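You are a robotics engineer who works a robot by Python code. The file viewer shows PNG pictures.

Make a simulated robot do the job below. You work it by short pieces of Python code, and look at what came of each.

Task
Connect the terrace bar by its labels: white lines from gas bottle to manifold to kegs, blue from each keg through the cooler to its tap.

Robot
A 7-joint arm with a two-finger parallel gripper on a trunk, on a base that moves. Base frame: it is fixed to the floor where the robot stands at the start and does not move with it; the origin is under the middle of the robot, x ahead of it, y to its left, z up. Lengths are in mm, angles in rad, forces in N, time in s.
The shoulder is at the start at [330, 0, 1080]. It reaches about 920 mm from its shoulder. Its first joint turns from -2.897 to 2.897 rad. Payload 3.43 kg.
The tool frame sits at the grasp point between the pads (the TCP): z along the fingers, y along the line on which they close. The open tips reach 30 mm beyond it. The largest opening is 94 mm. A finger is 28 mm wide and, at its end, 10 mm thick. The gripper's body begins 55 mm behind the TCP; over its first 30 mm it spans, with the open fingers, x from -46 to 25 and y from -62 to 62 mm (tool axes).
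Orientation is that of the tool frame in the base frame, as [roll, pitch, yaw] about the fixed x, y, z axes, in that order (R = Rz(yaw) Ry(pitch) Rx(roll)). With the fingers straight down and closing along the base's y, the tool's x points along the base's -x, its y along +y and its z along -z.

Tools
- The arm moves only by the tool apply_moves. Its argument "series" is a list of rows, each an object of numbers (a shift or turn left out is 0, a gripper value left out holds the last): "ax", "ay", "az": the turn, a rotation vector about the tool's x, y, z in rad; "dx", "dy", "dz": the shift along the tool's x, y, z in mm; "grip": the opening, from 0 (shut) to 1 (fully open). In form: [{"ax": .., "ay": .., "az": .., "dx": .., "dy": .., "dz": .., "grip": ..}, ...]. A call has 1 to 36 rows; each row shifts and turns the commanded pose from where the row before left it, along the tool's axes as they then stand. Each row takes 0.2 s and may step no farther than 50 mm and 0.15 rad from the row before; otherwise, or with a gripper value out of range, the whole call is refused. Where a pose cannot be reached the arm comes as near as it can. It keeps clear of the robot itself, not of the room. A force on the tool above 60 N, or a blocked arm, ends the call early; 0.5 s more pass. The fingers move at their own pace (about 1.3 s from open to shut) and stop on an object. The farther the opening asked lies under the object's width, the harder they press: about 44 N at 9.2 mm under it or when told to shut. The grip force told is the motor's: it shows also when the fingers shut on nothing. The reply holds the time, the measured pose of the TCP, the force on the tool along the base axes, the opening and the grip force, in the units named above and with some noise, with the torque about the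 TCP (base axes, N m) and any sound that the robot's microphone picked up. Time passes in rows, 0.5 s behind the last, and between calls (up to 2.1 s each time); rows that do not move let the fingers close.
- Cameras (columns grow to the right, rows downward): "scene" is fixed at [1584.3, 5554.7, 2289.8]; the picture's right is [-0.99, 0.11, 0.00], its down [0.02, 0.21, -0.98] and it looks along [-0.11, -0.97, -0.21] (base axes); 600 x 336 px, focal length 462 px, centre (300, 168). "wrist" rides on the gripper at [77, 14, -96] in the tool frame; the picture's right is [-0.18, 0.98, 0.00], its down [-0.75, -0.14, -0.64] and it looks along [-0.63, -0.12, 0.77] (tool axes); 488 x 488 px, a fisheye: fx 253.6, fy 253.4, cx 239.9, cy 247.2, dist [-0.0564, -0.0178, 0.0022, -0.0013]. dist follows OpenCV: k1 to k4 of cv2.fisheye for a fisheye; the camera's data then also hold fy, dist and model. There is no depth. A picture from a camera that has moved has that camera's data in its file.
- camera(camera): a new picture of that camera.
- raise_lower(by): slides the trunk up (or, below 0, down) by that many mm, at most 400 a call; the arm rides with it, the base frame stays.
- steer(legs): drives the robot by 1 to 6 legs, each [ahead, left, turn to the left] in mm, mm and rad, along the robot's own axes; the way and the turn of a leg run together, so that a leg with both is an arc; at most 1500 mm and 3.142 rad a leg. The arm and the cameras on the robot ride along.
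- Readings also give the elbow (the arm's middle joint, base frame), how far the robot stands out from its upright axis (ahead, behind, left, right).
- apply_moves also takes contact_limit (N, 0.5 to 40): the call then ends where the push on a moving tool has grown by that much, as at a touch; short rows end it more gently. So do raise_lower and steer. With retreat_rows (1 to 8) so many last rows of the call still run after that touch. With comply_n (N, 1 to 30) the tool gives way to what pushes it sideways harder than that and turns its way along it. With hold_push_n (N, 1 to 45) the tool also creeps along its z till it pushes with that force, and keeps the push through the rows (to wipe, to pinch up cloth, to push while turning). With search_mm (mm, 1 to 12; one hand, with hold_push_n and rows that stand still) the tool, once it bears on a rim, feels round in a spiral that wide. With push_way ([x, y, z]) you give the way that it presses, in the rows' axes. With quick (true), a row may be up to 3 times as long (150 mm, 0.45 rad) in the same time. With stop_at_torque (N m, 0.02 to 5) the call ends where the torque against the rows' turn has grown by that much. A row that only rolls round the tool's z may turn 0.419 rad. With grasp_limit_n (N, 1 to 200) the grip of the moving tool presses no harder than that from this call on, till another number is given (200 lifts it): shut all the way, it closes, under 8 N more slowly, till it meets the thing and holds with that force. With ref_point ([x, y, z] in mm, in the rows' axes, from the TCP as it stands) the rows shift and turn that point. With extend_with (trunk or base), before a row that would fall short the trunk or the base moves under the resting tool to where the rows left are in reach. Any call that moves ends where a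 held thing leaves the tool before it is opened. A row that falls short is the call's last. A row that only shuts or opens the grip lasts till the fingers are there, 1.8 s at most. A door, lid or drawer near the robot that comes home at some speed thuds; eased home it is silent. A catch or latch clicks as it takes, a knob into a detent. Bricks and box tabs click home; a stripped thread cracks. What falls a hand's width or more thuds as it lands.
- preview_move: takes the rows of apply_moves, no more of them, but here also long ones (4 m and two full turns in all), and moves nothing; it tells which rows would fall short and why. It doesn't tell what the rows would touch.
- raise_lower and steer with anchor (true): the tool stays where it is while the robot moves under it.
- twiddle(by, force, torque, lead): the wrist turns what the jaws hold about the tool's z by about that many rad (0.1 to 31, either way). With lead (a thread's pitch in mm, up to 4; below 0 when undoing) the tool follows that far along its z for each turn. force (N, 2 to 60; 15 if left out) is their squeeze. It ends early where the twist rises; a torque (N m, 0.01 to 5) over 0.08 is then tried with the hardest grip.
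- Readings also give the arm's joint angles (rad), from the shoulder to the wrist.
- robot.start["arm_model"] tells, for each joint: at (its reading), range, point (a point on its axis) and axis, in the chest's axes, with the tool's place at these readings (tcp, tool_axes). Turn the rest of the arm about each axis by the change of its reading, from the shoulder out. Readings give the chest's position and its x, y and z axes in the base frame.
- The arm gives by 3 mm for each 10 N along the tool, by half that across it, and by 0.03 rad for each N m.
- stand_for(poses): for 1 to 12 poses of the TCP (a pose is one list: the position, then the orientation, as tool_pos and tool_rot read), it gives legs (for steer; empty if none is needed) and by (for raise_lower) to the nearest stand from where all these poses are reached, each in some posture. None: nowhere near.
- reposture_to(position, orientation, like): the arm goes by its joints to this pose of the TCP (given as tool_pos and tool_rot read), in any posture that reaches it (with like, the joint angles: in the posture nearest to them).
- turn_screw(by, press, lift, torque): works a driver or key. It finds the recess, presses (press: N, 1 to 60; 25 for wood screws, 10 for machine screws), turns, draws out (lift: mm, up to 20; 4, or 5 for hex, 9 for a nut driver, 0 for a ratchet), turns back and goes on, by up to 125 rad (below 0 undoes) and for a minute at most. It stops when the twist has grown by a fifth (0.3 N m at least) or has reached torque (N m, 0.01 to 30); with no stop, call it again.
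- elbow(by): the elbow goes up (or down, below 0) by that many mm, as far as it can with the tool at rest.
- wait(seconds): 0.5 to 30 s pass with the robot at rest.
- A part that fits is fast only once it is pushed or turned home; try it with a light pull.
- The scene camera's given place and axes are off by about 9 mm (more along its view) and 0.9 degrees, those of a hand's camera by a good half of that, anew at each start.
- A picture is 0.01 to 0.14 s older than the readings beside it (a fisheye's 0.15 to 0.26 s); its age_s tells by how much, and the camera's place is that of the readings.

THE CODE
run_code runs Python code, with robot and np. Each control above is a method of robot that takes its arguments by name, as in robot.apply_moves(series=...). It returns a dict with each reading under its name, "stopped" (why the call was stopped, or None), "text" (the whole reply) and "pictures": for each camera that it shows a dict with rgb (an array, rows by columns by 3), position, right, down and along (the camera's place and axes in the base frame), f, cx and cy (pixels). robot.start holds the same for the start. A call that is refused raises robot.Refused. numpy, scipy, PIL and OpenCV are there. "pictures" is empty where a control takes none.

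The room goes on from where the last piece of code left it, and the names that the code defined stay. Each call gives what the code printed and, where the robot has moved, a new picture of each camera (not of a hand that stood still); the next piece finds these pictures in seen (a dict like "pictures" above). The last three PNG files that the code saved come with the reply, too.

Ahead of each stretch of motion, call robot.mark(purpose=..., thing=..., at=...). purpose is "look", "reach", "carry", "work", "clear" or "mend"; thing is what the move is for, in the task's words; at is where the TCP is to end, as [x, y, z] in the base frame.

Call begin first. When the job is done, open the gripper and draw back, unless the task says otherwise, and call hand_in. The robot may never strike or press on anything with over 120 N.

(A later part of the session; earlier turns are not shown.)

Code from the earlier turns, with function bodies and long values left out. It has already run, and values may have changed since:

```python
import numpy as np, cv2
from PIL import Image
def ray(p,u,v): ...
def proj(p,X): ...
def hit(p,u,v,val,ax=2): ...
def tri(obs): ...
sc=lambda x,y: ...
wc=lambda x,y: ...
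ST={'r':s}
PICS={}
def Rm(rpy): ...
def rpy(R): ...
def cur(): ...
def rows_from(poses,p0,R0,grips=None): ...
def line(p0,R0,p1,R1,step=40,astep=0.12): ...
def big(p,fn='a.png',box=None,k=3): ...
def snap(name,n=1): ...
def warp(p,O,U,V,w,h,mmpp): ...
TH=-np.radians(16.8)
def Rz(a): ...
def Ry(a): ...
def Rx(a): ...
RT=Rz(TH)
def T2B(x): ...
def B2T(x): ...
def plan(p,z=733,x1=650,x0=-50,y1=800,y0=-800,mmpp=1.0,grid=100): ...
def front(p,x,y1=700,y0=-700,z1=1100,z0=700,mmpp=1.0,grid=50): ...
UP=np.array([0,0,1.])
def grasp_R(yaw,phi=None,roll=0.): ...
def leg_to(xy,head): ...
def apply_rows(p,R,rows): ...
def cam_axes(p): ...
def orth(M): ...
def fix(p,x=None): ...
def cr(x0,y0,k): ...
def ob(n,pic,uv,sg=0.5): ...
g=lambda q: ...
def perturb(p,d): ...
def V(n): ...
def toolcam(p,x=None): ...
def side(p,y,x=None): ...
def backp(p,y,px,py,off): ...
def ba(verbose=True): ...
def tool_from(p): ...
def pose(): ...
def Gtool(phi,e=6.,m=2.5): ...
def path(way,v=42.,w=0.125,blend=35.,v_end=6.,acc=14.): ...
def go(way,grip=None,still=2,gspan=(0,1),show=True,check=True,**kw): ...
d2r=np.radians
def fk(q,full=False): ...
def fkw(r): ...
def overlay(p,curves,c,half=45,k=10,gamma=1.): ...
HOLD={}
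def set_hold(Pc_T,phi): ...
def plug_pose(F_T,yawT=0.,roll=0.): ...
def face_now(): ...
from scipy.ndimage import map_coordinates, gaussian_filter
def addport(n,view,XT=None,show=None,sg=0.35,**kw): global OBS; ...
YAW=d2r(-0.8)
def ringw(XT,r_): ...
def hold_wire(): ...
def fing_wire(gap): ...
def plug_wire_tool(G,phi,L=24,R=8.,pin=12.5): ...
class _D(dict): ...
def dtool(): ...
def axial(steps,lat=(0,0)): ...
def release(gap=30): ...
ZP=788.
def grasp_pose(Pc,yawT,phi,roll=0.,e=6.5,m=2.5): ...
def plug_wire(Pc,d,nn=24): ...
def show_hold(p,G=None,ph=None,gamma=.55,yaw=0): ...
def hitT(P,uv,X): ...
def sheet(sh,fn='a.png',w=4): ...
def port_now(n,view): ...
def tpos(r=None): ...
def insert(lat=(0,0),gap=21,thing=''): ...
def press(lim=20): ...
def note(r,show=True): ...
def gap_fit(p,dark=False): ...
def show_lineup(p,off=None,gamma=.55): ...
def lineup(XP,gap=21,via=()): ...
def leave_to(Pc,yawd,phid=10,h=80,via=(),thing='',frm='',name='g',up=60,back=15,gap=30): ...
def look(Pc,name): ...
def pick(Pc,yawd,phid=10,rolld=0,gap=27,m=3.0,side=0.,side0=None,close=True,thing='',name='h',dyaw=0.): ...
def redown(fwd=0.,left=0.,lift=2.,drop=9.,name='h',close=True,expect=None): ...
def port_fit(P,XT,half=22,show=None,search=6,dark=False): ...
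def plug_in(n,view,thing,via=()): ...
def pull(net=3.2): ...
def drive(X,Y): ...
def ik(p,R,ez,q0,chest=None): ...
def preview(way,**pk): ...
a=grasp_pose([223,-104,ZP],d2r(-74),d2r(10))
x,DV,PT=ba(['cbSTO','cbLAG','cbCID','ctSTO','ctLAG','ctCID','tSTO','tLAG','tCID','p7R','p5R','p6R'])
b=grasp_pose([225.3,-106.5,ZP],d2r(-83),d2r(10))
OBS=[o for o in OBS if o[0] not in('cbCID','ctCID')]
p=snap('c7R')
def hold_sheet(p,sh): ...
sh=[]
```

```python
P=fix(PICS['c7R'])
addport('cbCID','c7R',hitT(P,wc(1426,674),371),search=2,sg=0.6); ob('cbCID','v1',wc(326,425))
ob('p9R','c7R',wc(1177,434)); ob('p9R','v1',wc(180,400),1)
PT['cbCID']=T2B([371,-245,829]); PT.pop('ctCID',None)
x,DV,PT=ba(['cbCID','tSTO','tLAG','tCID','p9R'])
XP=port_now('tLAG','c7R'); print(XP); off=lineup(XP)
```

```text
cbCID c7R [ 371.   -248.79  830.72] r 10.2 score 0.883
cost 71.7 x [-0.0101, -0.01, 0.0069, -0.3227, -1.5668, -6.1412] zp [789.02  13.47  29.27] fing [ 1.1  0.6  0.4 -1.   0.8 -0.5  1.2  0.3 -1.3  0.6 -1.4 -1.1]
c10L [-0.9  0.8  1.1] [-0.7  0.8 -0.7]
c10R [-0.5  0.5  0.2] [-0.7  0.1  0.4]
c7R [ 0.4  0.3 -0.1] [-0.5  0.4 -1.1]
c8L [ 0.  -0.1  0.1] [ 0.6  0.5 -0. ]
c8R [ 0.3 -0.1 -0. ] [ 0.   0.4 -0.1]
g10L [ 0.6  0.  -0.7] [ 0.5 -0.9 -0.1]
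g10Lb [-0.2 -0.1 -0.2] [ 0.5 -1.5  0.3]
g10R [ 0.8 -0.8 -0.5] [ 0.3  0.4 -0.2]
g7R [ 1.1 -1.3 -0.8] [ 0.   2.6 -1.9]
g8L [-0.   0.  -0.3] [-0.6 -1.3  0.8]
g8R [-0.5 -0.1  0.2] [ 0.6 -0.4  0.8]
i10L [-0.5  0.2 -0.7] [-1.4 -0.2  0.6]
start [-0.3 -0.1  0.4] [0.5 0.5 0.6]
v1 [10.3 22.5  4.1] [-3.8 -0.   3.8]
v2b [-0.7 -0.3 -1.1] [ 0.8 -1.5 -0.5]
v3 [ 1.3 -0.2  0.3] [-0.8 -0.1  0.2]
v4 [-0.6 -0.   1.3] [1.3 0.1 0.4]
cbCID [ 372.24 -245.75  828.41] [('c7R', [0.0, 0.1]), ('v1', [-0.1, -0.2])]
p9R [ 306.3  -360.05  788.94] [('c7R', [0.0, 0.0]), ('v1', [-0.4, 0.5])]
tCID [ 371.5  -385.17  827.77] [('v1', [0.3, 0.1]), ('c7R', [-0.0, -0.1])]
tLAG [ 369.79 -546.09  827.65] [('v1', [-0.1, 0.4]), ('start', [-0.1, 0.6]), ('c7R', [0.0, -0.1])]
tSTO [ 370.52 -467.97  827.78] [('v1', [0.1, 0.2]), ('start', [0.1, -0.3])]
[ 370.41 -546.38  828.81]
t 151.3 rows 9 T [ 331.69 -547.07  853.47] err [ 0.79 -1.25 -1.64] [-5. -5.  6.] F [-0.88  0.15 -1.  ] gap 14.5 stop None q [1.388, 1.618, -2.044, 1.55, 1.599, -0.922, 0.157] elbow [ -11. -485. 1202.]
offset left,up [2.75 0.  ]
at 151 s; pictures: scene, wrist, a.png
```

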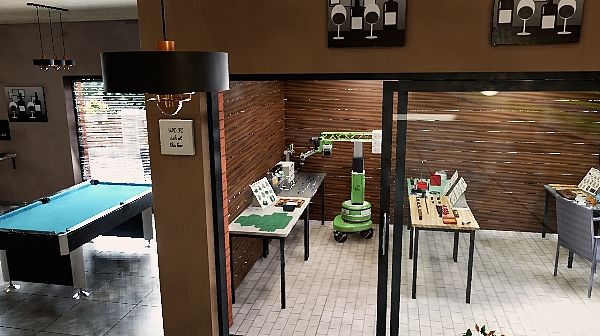

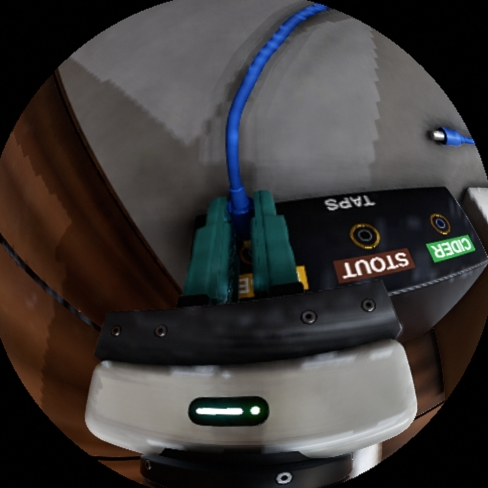

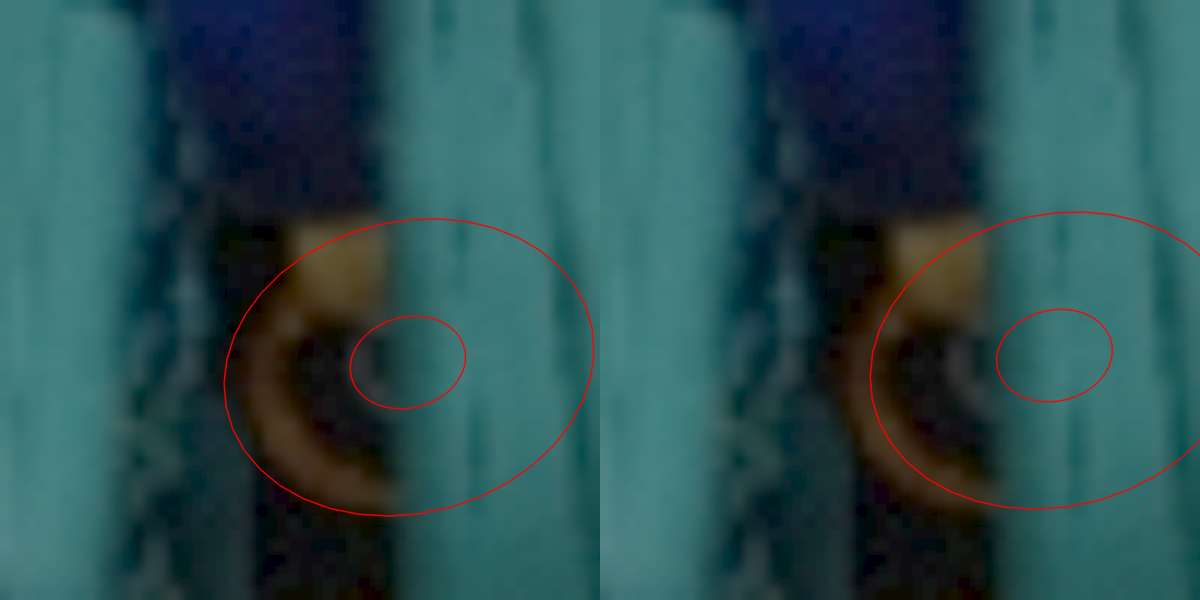

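```python
def gap_fit(p,R0=10.4):
    tc=toolcam(p); d=dtool();u=np.array([-np.sin(HOLD['phi']),0,-np.cos(HOLD['phi'])]);c=HOLD['port_tool'];Y=np.array([0,1.,0])
    im=p['rgb'].astype(float); br=gaussian_filter(np.clip(np.minimum(im[...,0]-im[...,2],2*(im[...,1]-im[...,2])),0,None)*(im[...,0]>im[...,1]),.5)
    t=np.radians(np.arange(-130,31,4.))
    def smp(a,b,r_):
        uv=proj(tc,c+a*Y+b*u+r_*(np.cos(t)[:,None]*u+np.sin(t)[:,None]*Y)); return map_coordinates(br,[uv[:,1],uv[:,0]],order=1)
    sc=lambda a,b:np.sum(smp(a,b,R0)-0.5*(smp(a,b,R0-3)+smp(a,b,R0+3)))
    gs=np.arange(-4.5,4.6,.25); best=max((sc(a,b),a,b) for a in gs for b in gs); return np.array(best[1:])
off=gap_fit(PICS['i']); print(off)
addport('tSTO','i',dark=True); OBS=[o for o in OBS if o[1]!='i']
PICS['i7R']=PICS['i']; addport('tSTO','i7R',dark=True); addport('tCID','i7R',dark=True)
ok=insert((1.8,-0.2),thing='blue line into the LAGER tap'); print(ok)
```

```text
[2.25 0.25]
tSTO i [ 370.52 -464.72  828.83] r 10.4 score 0.814
tSTO i7R [ 370.52 -464.72  828.83] r 10.4 score 0.814
tCID i7R [ 371.5  -384.31  828.6 ] r 10.41 score 0.794
t 153.0 T [ 339.65 -545.1   854.  ] F [ 0.14 -0.79  1.1 ] gap 14.5 43.7 ['stopped in row 6:']
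advance 8.4
MISS?
False
at 153 s; pictures: scene, wrist
```

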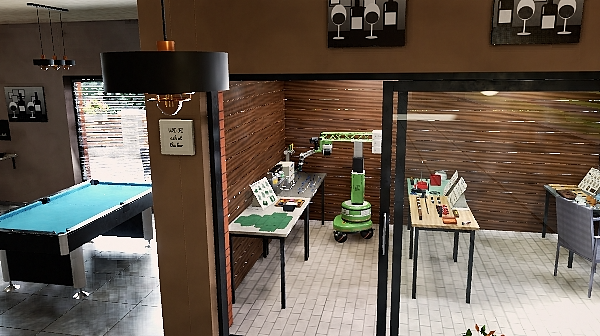

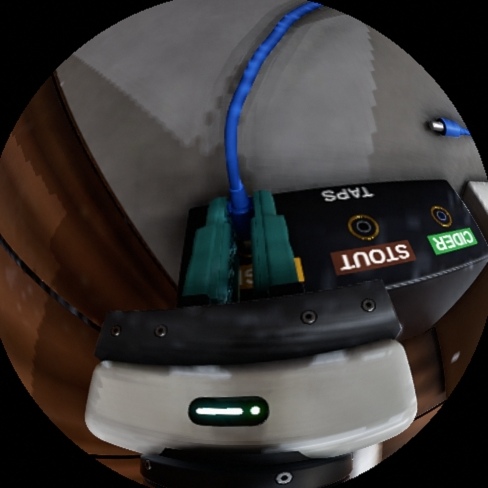

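```python
note(robot.wait(seconds=0.5))
p=snap('m'); pt0=HOLD['port_tool'].copy()
HOLD['port_tool']=pt0-dtool()*8.4
off=gap_fit(p); print(off,tpos()-HOLD['a']); Image.fromarray(show_lineup(p,off,gamma=.45)).save('a.png')
Image.fromarray(np.hstack([show_hold(PICS['c7R'],gamma=.45),show_hold(p,gamma=.45)])).save('b.png')
P=fix(p); a=port_fit(P,np.array([370.5,-465,828.8]),dark=True)[1]; print(a, 'face',face_now(),'LAGER from STOUT',a+[-1,-78.7,0])
```

```text
t 153.5 T [ 339.43 -545.06  853.9 ] F [ 1.55 -0.99  1.5 ] gap 14.5 44.1 []
[ 0.25 -0.5 ] [8.21 2.9  0.2 ]
[ 370.5  -464.18  830.06] face [ 359.15 -544.05  830.6 ] LAGER from STOUT [ 369.5  -542.88  830.06]
at 154 s; pictures: scene, wrist, a.png, b.png
```

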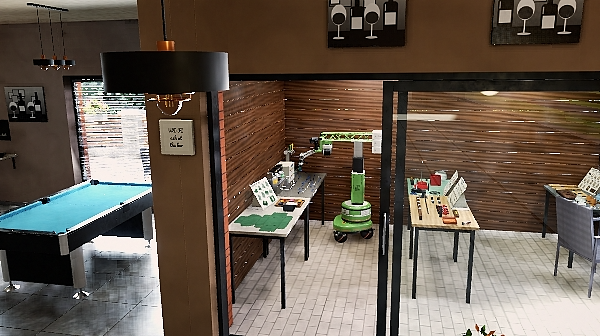

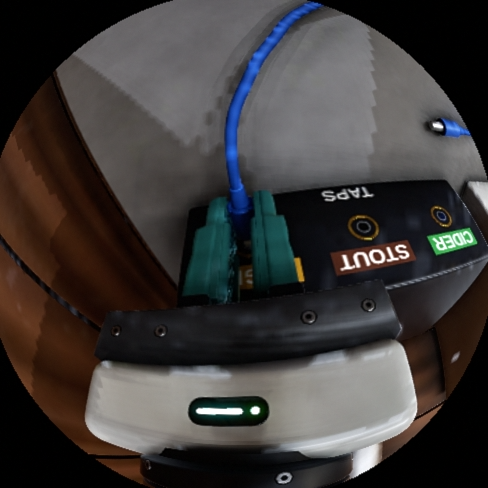

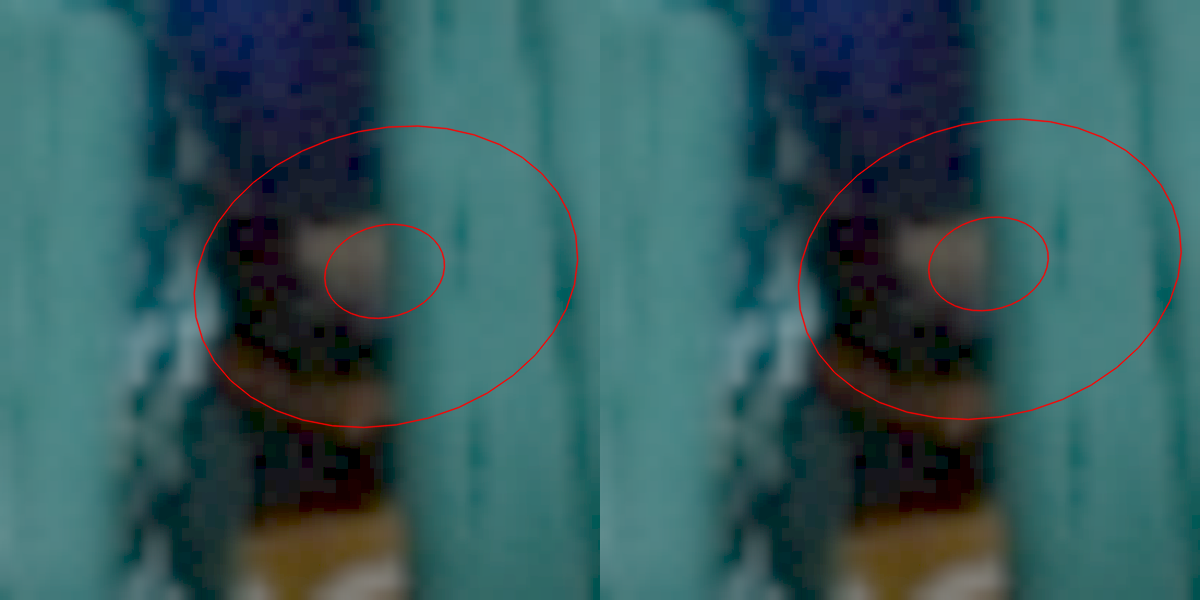

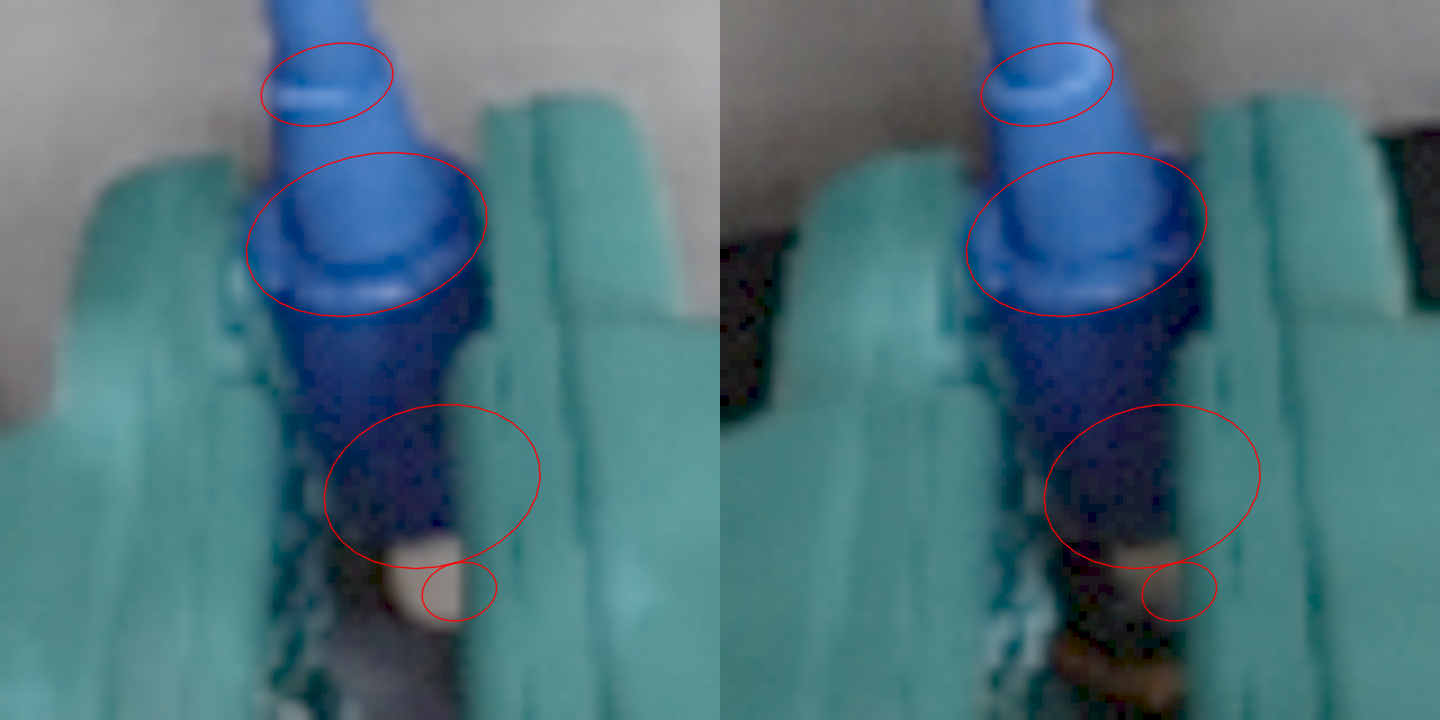

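```python
r=note(robot.apply_moves(series=axial([1.7]*12),contact_limit=24)); print(tpos()-HOLD['a'])
if 'snap' in r['text']: print(pull())
```

```text
t 156.6 T [ 349.81 -545.89  853.9 ] F [-4.54  0.51  1.5 ] gap 14.5 43.8 ['stopped in row 12']
[18.6   2.06  0.2 ]
at 157 s; pictures: scene, wrist
```

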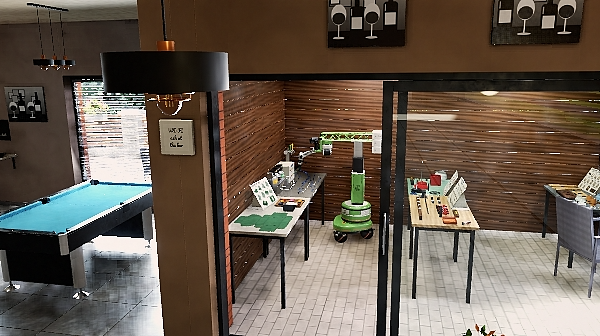

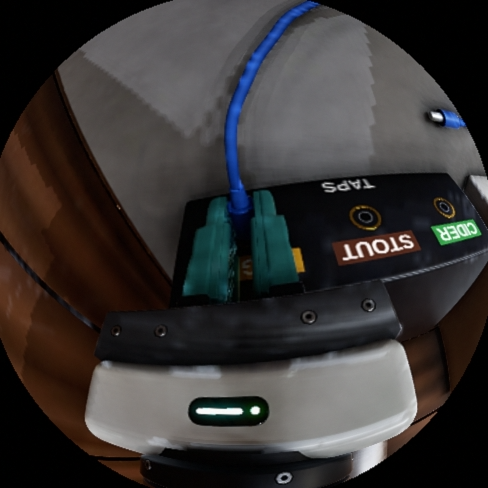

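```python
note(robot.wait(seconds=0.5)); p=snap('m2')
Image.fromarray(np.hstack([show_hold(PICS['pulled'],gamma=.45),show_hold(p,gamma=.4)])).save('b.png')
P=fix(p); a=port_fit(P,np.array([370.5,-465,828.8]),dark=True); print(a, 'face',face_now())
pc,Rc=pose(); print('finger front corners',[B2T(pc+Rc@np.array([-13,y,30])) for y in(-12,12)],'body',B2T(pc+Rc@np.array([-46,0,-55])))
print(ST['r']['torque'],RT.T@np.array(ST['r']['torque']))
```

```text
t 157.1 T [ 349.43 -546.01  853.5 ] F [-1.98  0.34  0.3 ] gap 14.5 43.6 []
(array([365.14, 216.52]), array([ 370.5 , -465.23,  829.62]), np.float64(10.371102323359043), np.float64(0.8255552802073282)) face [ 368.48 -545.16  830.2 ]
finger front corners [array([ 367.86, -557.15,  827.68]), array([ 368.1 , -533.15,  827.76])] body [ 385.7  -545.6   917.16]
[0.04, 0.11, 0.0] [0.01 0.12 0.  ]
at 157 s; pictures: scene, wrist, b.png
```

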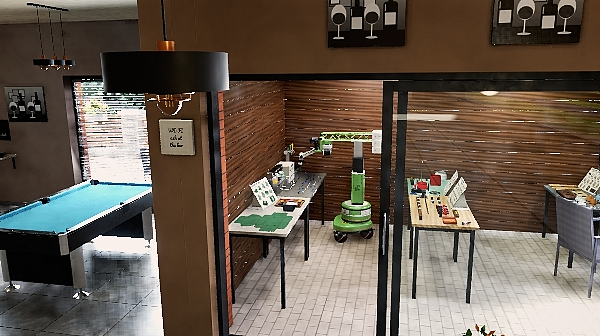

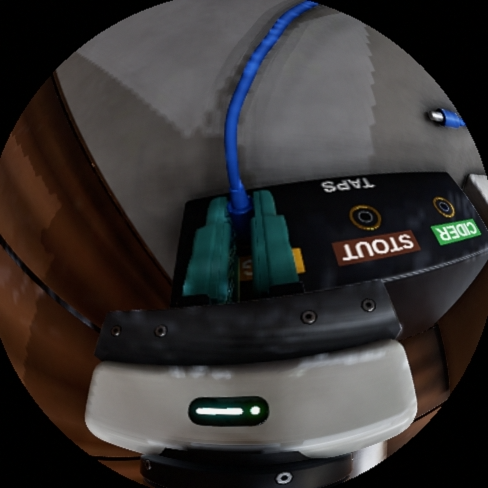

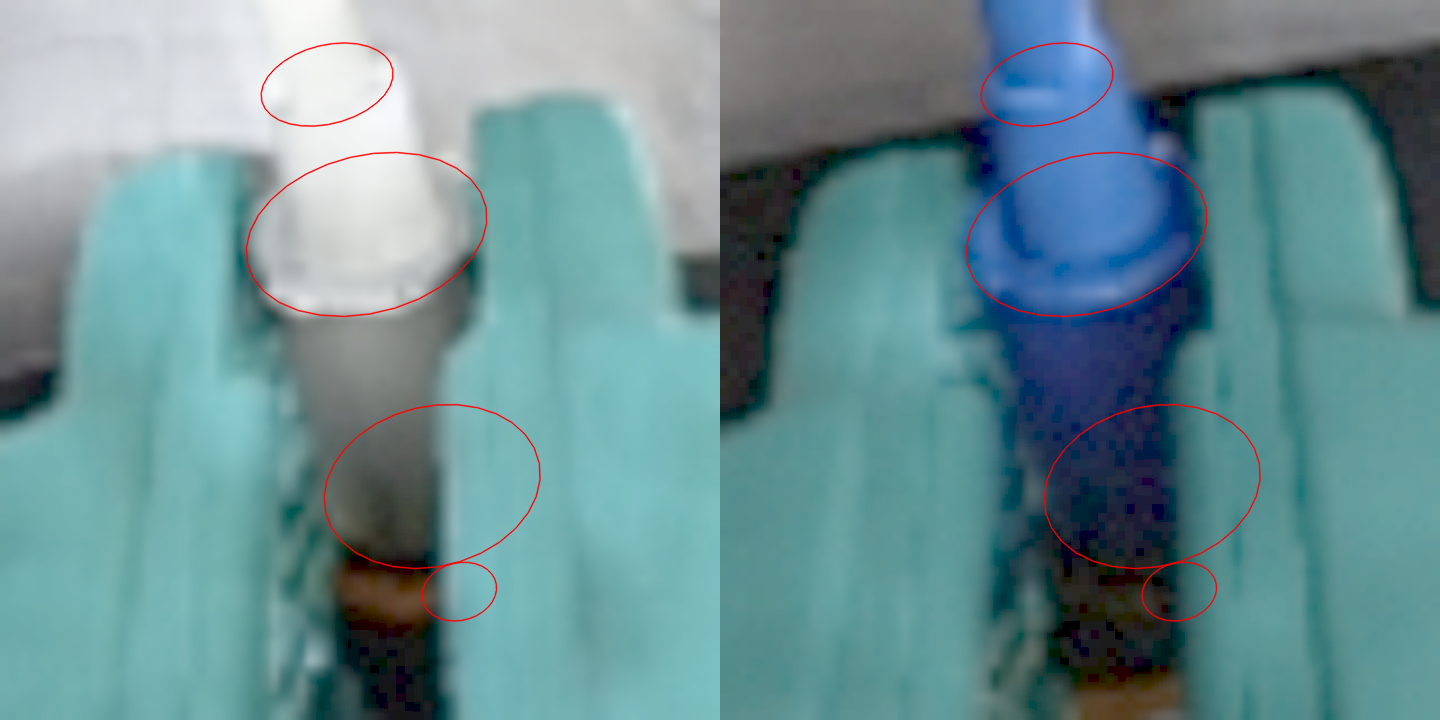

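```python
robot.mark(purpose='mend',thing='blue line into the LAGER tap',at=list(pose()[0]-RT[:,0]*3))
a0=tpos()
r=note(robot.apply_moves(series=[{'grip':20/94}]+axial([-2.5,-2.5,0])+[{'grip':0.},{'dx':0.}])); print(tpos()-a0)
p=snap('m3'); b0=tpos()
robot.mark(purpose='work',thing='blue line into the LAGER tap',at=list(pose()[0]+RT[:,0]*2))
r=note(robot.apply_moves(series=axial([1.3]*12),contact_limit=32)); print(tpos()-b0)
note(robot.wait(seconds=0.5)); q=snap('m4')
Image.fromarray(np.hstack([show_hold(p,gamma=.4),show_hold(q,gamma=.4)])).save('b.png')
```

```text
t 159.5 T [ 345.73 -544.83  853.9 ] F [-0.88  1.2   0.  ] gap 14.5 44.4 []
[-3.7   1.18  0.4 ]
t 162.6 T [ 350.06 -546.03  854.4 ] F [-3.05  0.75  1.  ] gap 14.5 43.9 ['heard: snap', 'stopped in row 12']
[ 4.33 -1.2   0.5 ]
t 163.1 T [ 350.06 -546.03  854.4 ] F [-3.91  1.54  1.1 ] gap 14.5 43.8 []
at 163 s; pictures: scene, wrist, b.png
```

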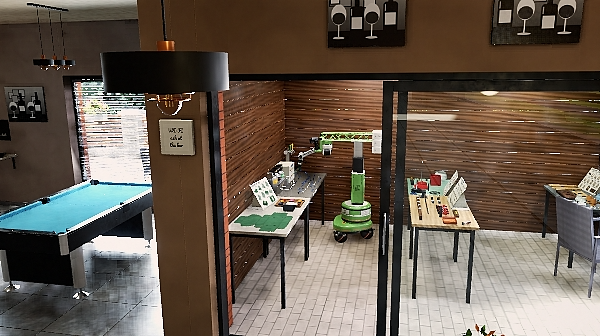

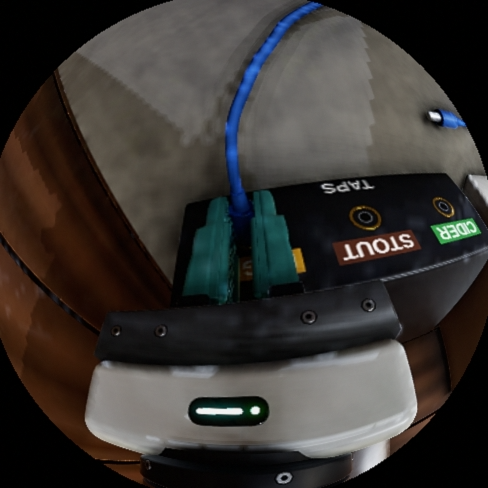

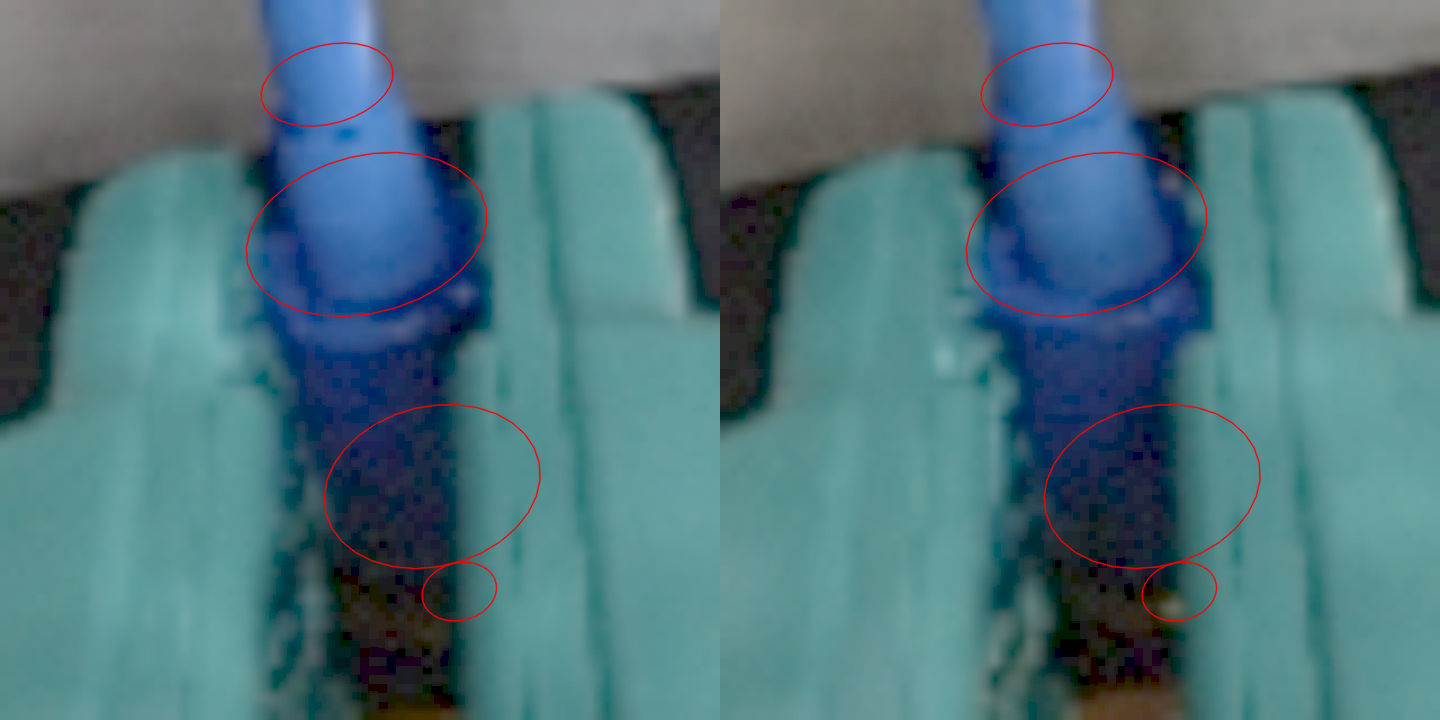

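```python
HOLD.update(G=Gtool(d2r(10),7,3.2))
robot.mark(purpose='work',thing='light pull on the plug in the LAGER tap',at=list(pose()[0]))
ok=pull(4.); print(ok)
if ok:
    leave_to([205,0],95,phid=23,h=85,via=[(T2B([270,-330,930]),grasp_R(d2r(35)+TH,d2r(15)))],thing='lager tap line, other plug',frm='plug in the LAGER tap',name='g7L')
```

```text
t 164.9 T [ 349.84 -545.99  854.2 ] F [-0.3   0.64  1.5 ] gap 14.5 43.5 ['stopped in row 6:']
pull 7.9 moved -0.2
True
t 170.4 rows 22 T [206.75 -49.84 892.49] err [-2.38 -2.62  0.05] [3. 7. 0.] F [-0.73 -0.01  0.2 ] gap 30.4 stop None q [1.072, 1.573, -2.035, 2.531, 1.267, -0.915, -0.188] elbow [  95. -435. 1186.]
at 170 s; pictures: scene, wrist, a.png, b.png
```

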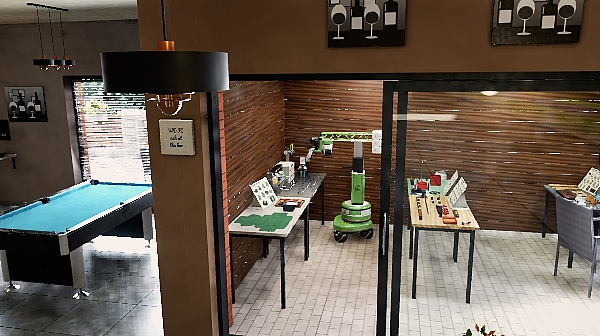

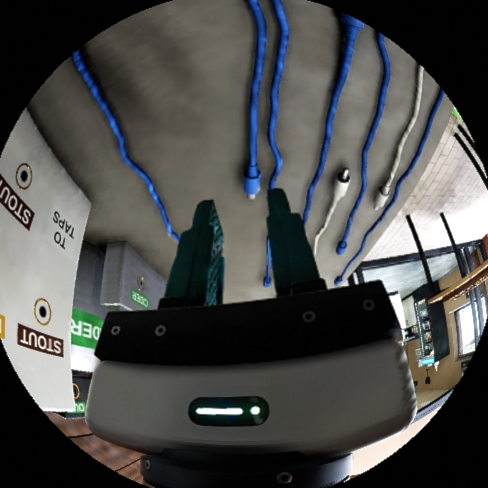

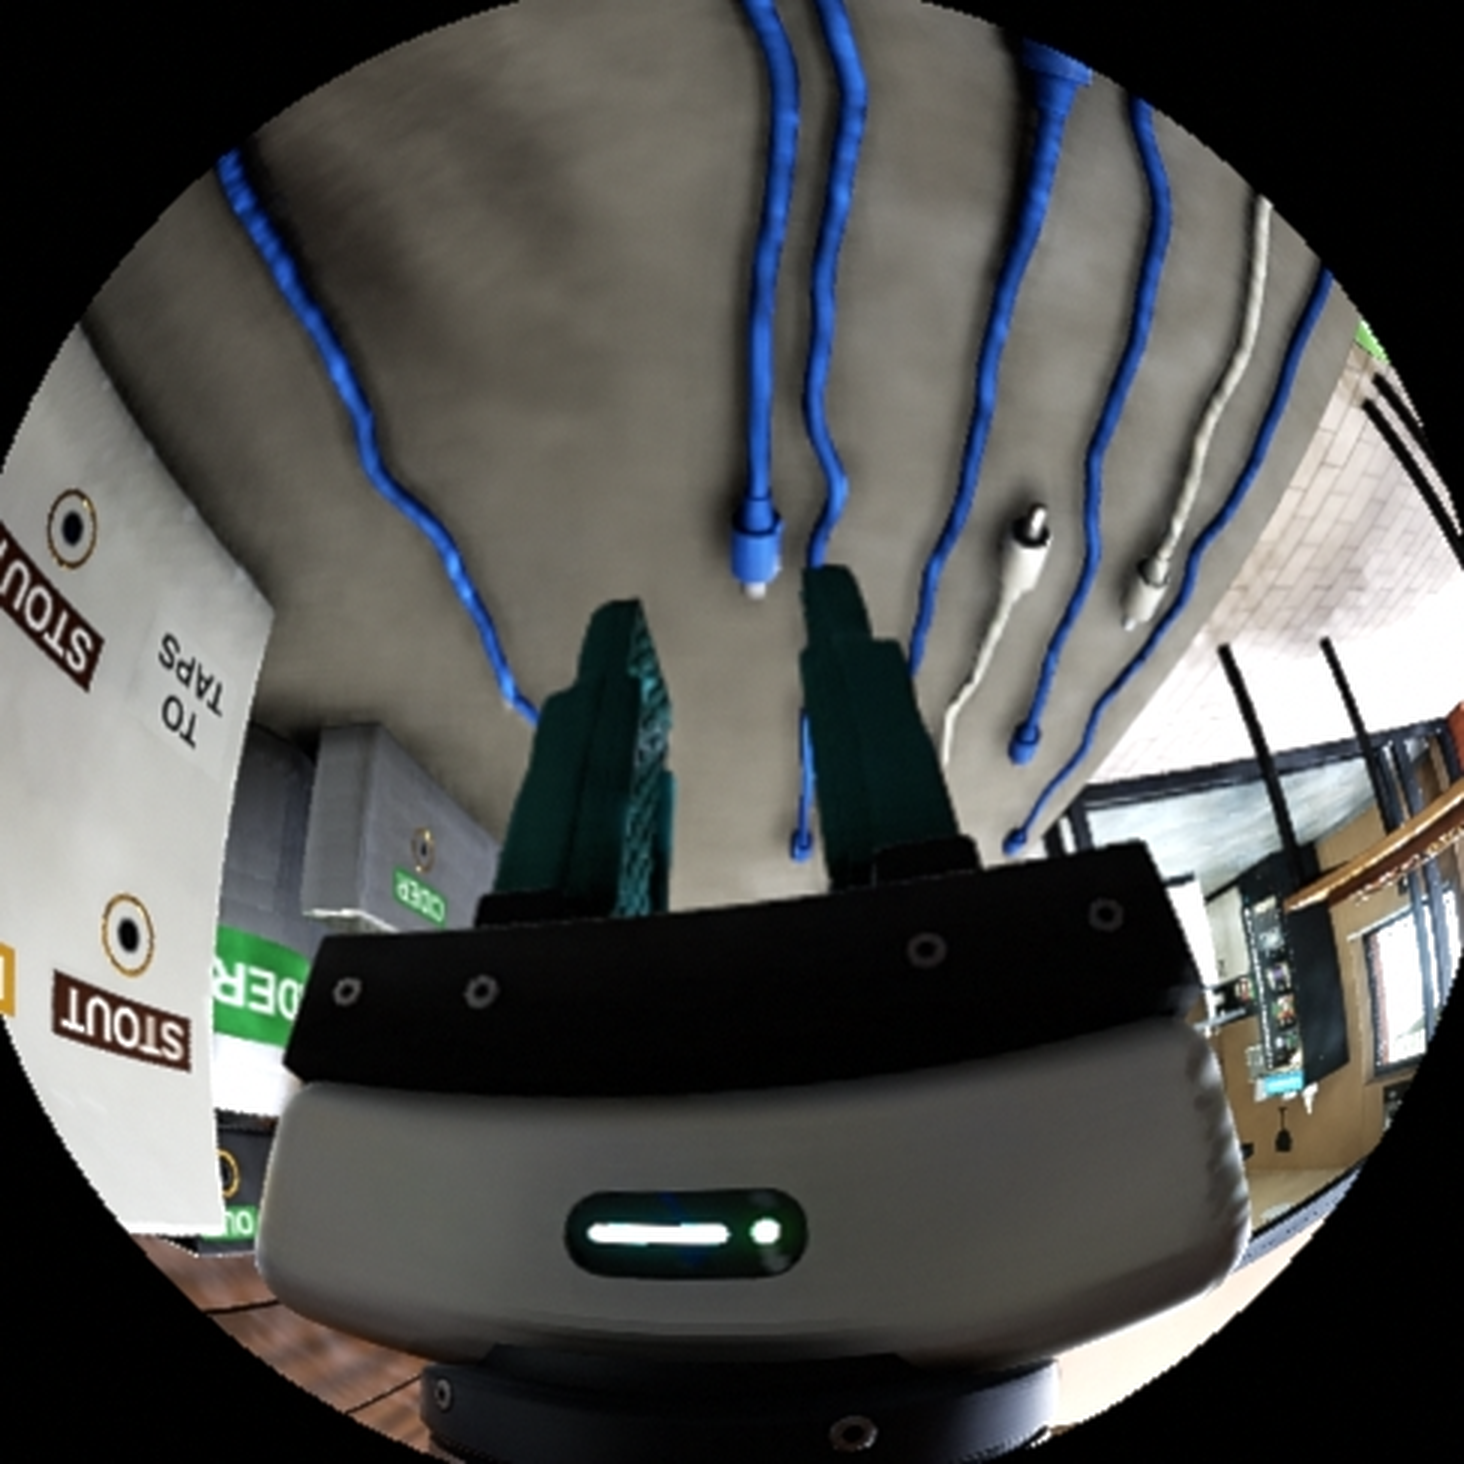

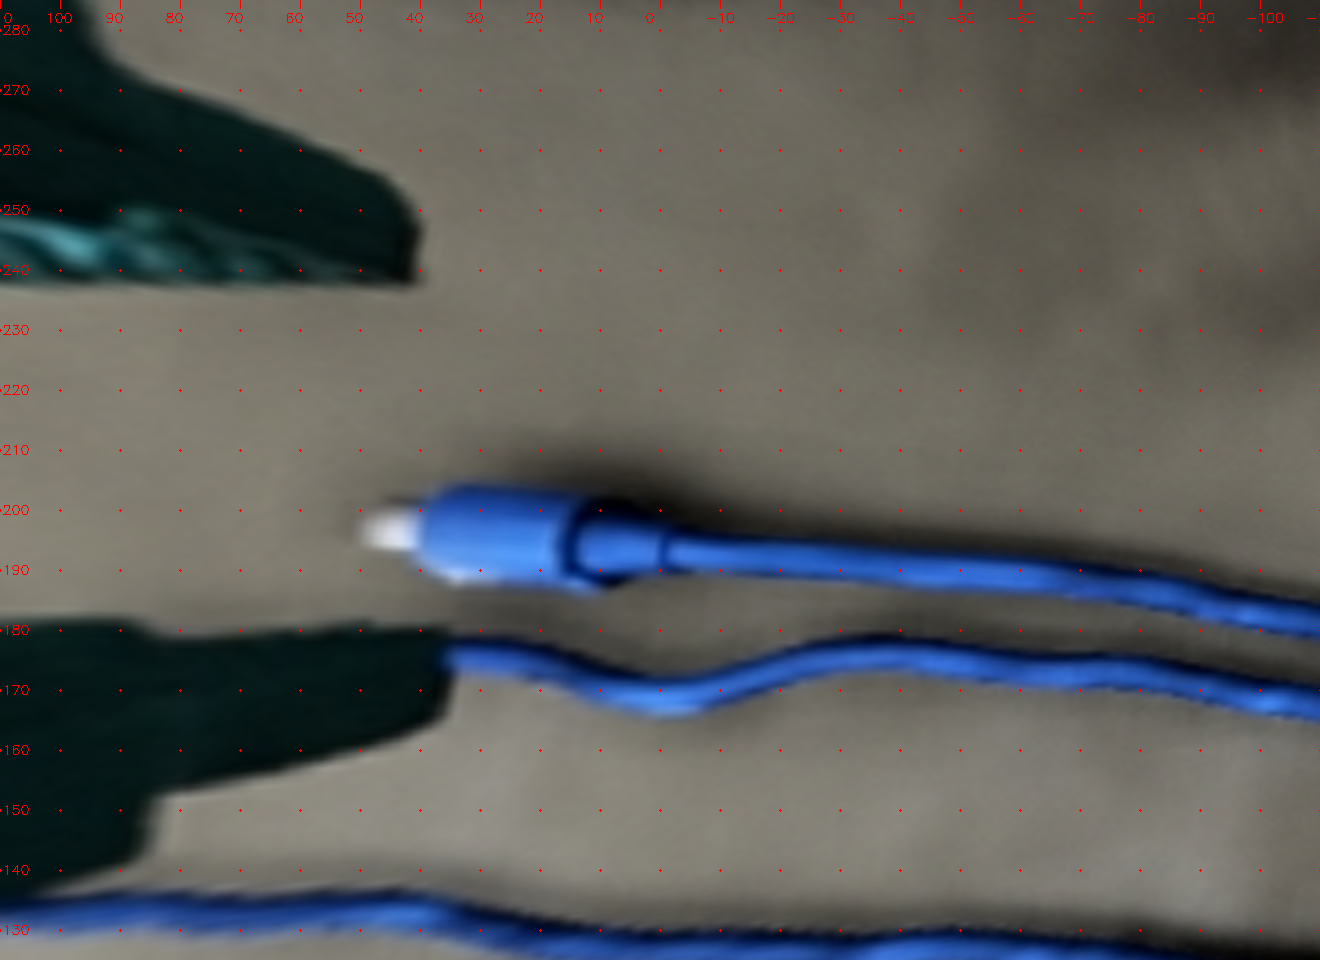

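```python
for n in('cbSTO','ctSTO'): addport(n,'g7L',search=5,sg=0.5)
pick([195.7,23.2],86.5,phid=23,gap=25,m=3.5,side=-8.5,side0=-2.5,dyaw=-2,close=False,thing='lager tap line, other plug',name='h7L')
```

```text
cbSTO g7L [373.71 -93.96 829.67] r 10.35 score 0.936
ctSTO g7L [374.06 -29.28 920.32] r 10.35 score 0.96
  >> ['stopped in row 18']
touch True off plan [1.72 2.31 0.67] F [-1.15  0.7   1.9 ]
at 176 s; pictures: scene, wrist, a.png
```

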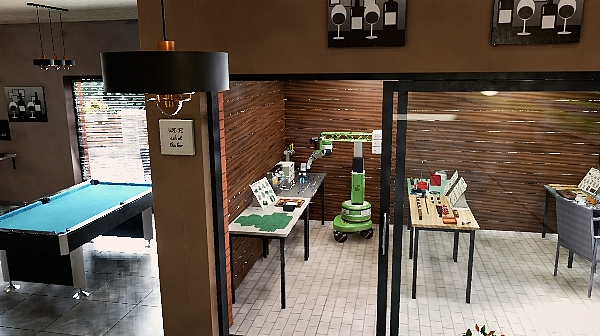

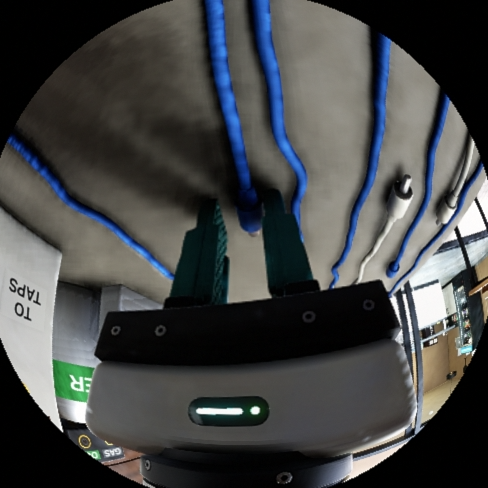

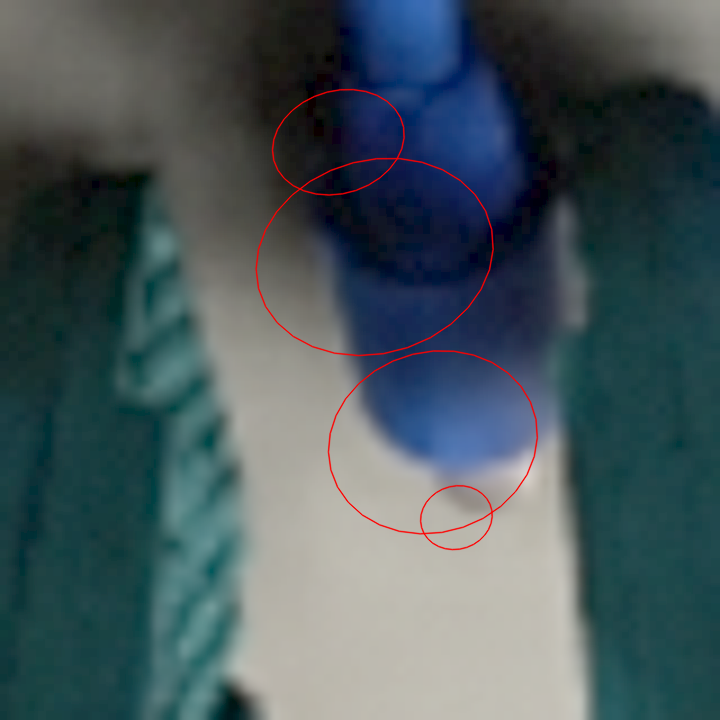

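```python
def shift_close(fwd=0.,left=0.,name='h'):
    rows=(axial([fwd/2,fwd/2],(left,0.3))+[{'dx':0.}] if abs(fwd)+abs(left)>0.1 else [])+[{'grip':0.},{'dx':0.},{'dx':0.}]
    r=note(robot.apply_moves(series=rows)); p=snap(name); Image.fromarray(show_hold(p)).save('a.png')
shift_close(-5.5,0,'h7L')
```

```text
t 178.5 T [202.77   2.72 813.5 ] F [-0.65 -0.61 -0.6 ] gap 14.4 44.0 []
at 179 s; pictures: scene, wrist, a.png
```

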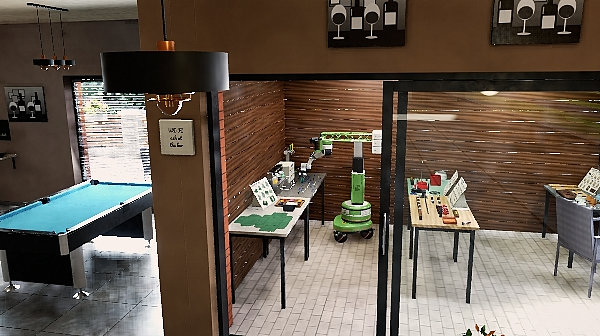

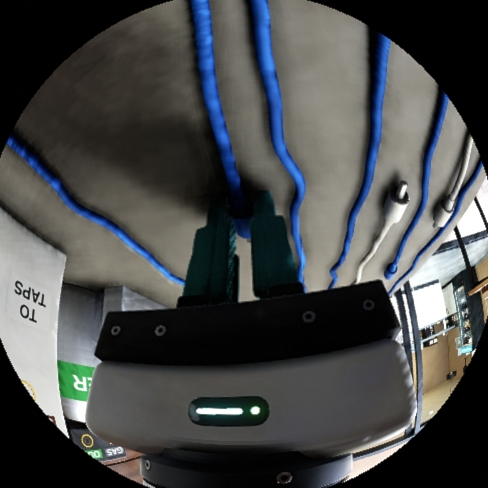

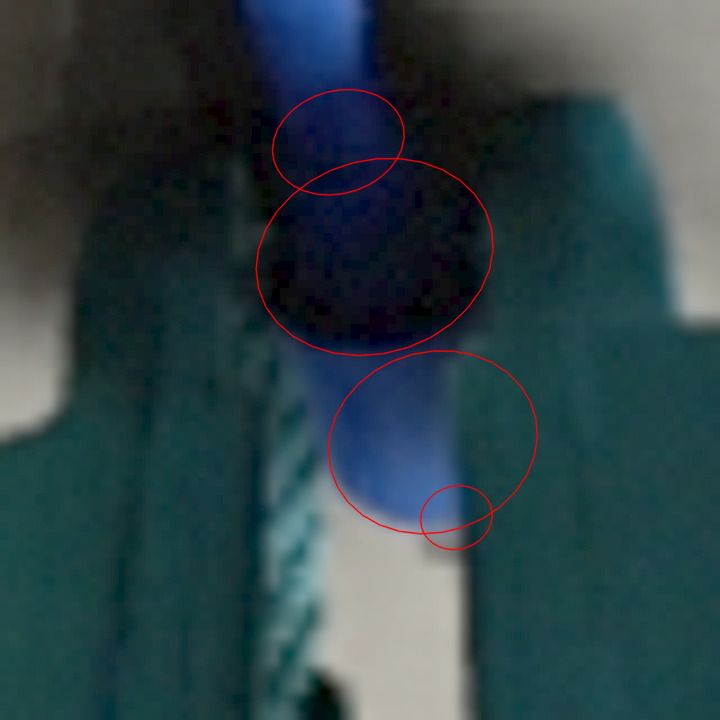

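```python
HOLD.update(G=Gtool(d2r(23),7,2.8))
robot.mark(purpose='carry',thing='lager tap line to the cooler, TO TAPS row',at=list(plug_pose([372,-170.5,829],YAW)[0]))
go([plug_pose([222,25,865],d2r(72)),plug_pose([300,-40,870],d2r(25)),plug_pose([338,-103,834],YAW)],still=4)
p=snap('c7L'); big(p,'b.png'); sh=[]
for n in('cbLAG','cbCID'): addport(n,'c7L',show=sh)
hold_sheet(p,sh)
```

```text
t 182.4 rows 19 T [ 312.7  -102.98  857.95] err [ 1.19 -0.35 -1.74] [-2. -0. -0.] F [-1.22 -0.47 -0.4 ] gap 13.6 stop None q [1.059, 1.243, -2.037, 2.37, 0.611, -1.452, 1.454] elbow [  86. -413. 1063.]
cbLAG c7L [ 372.34 -169.6   829.58] r 10.4 score 0.998
cbCID c7L [ 372.24 -244.72  829.15] r 10.25 score 0.943
at 182 s; pictures: scene, wrist, b.png, a.png
```

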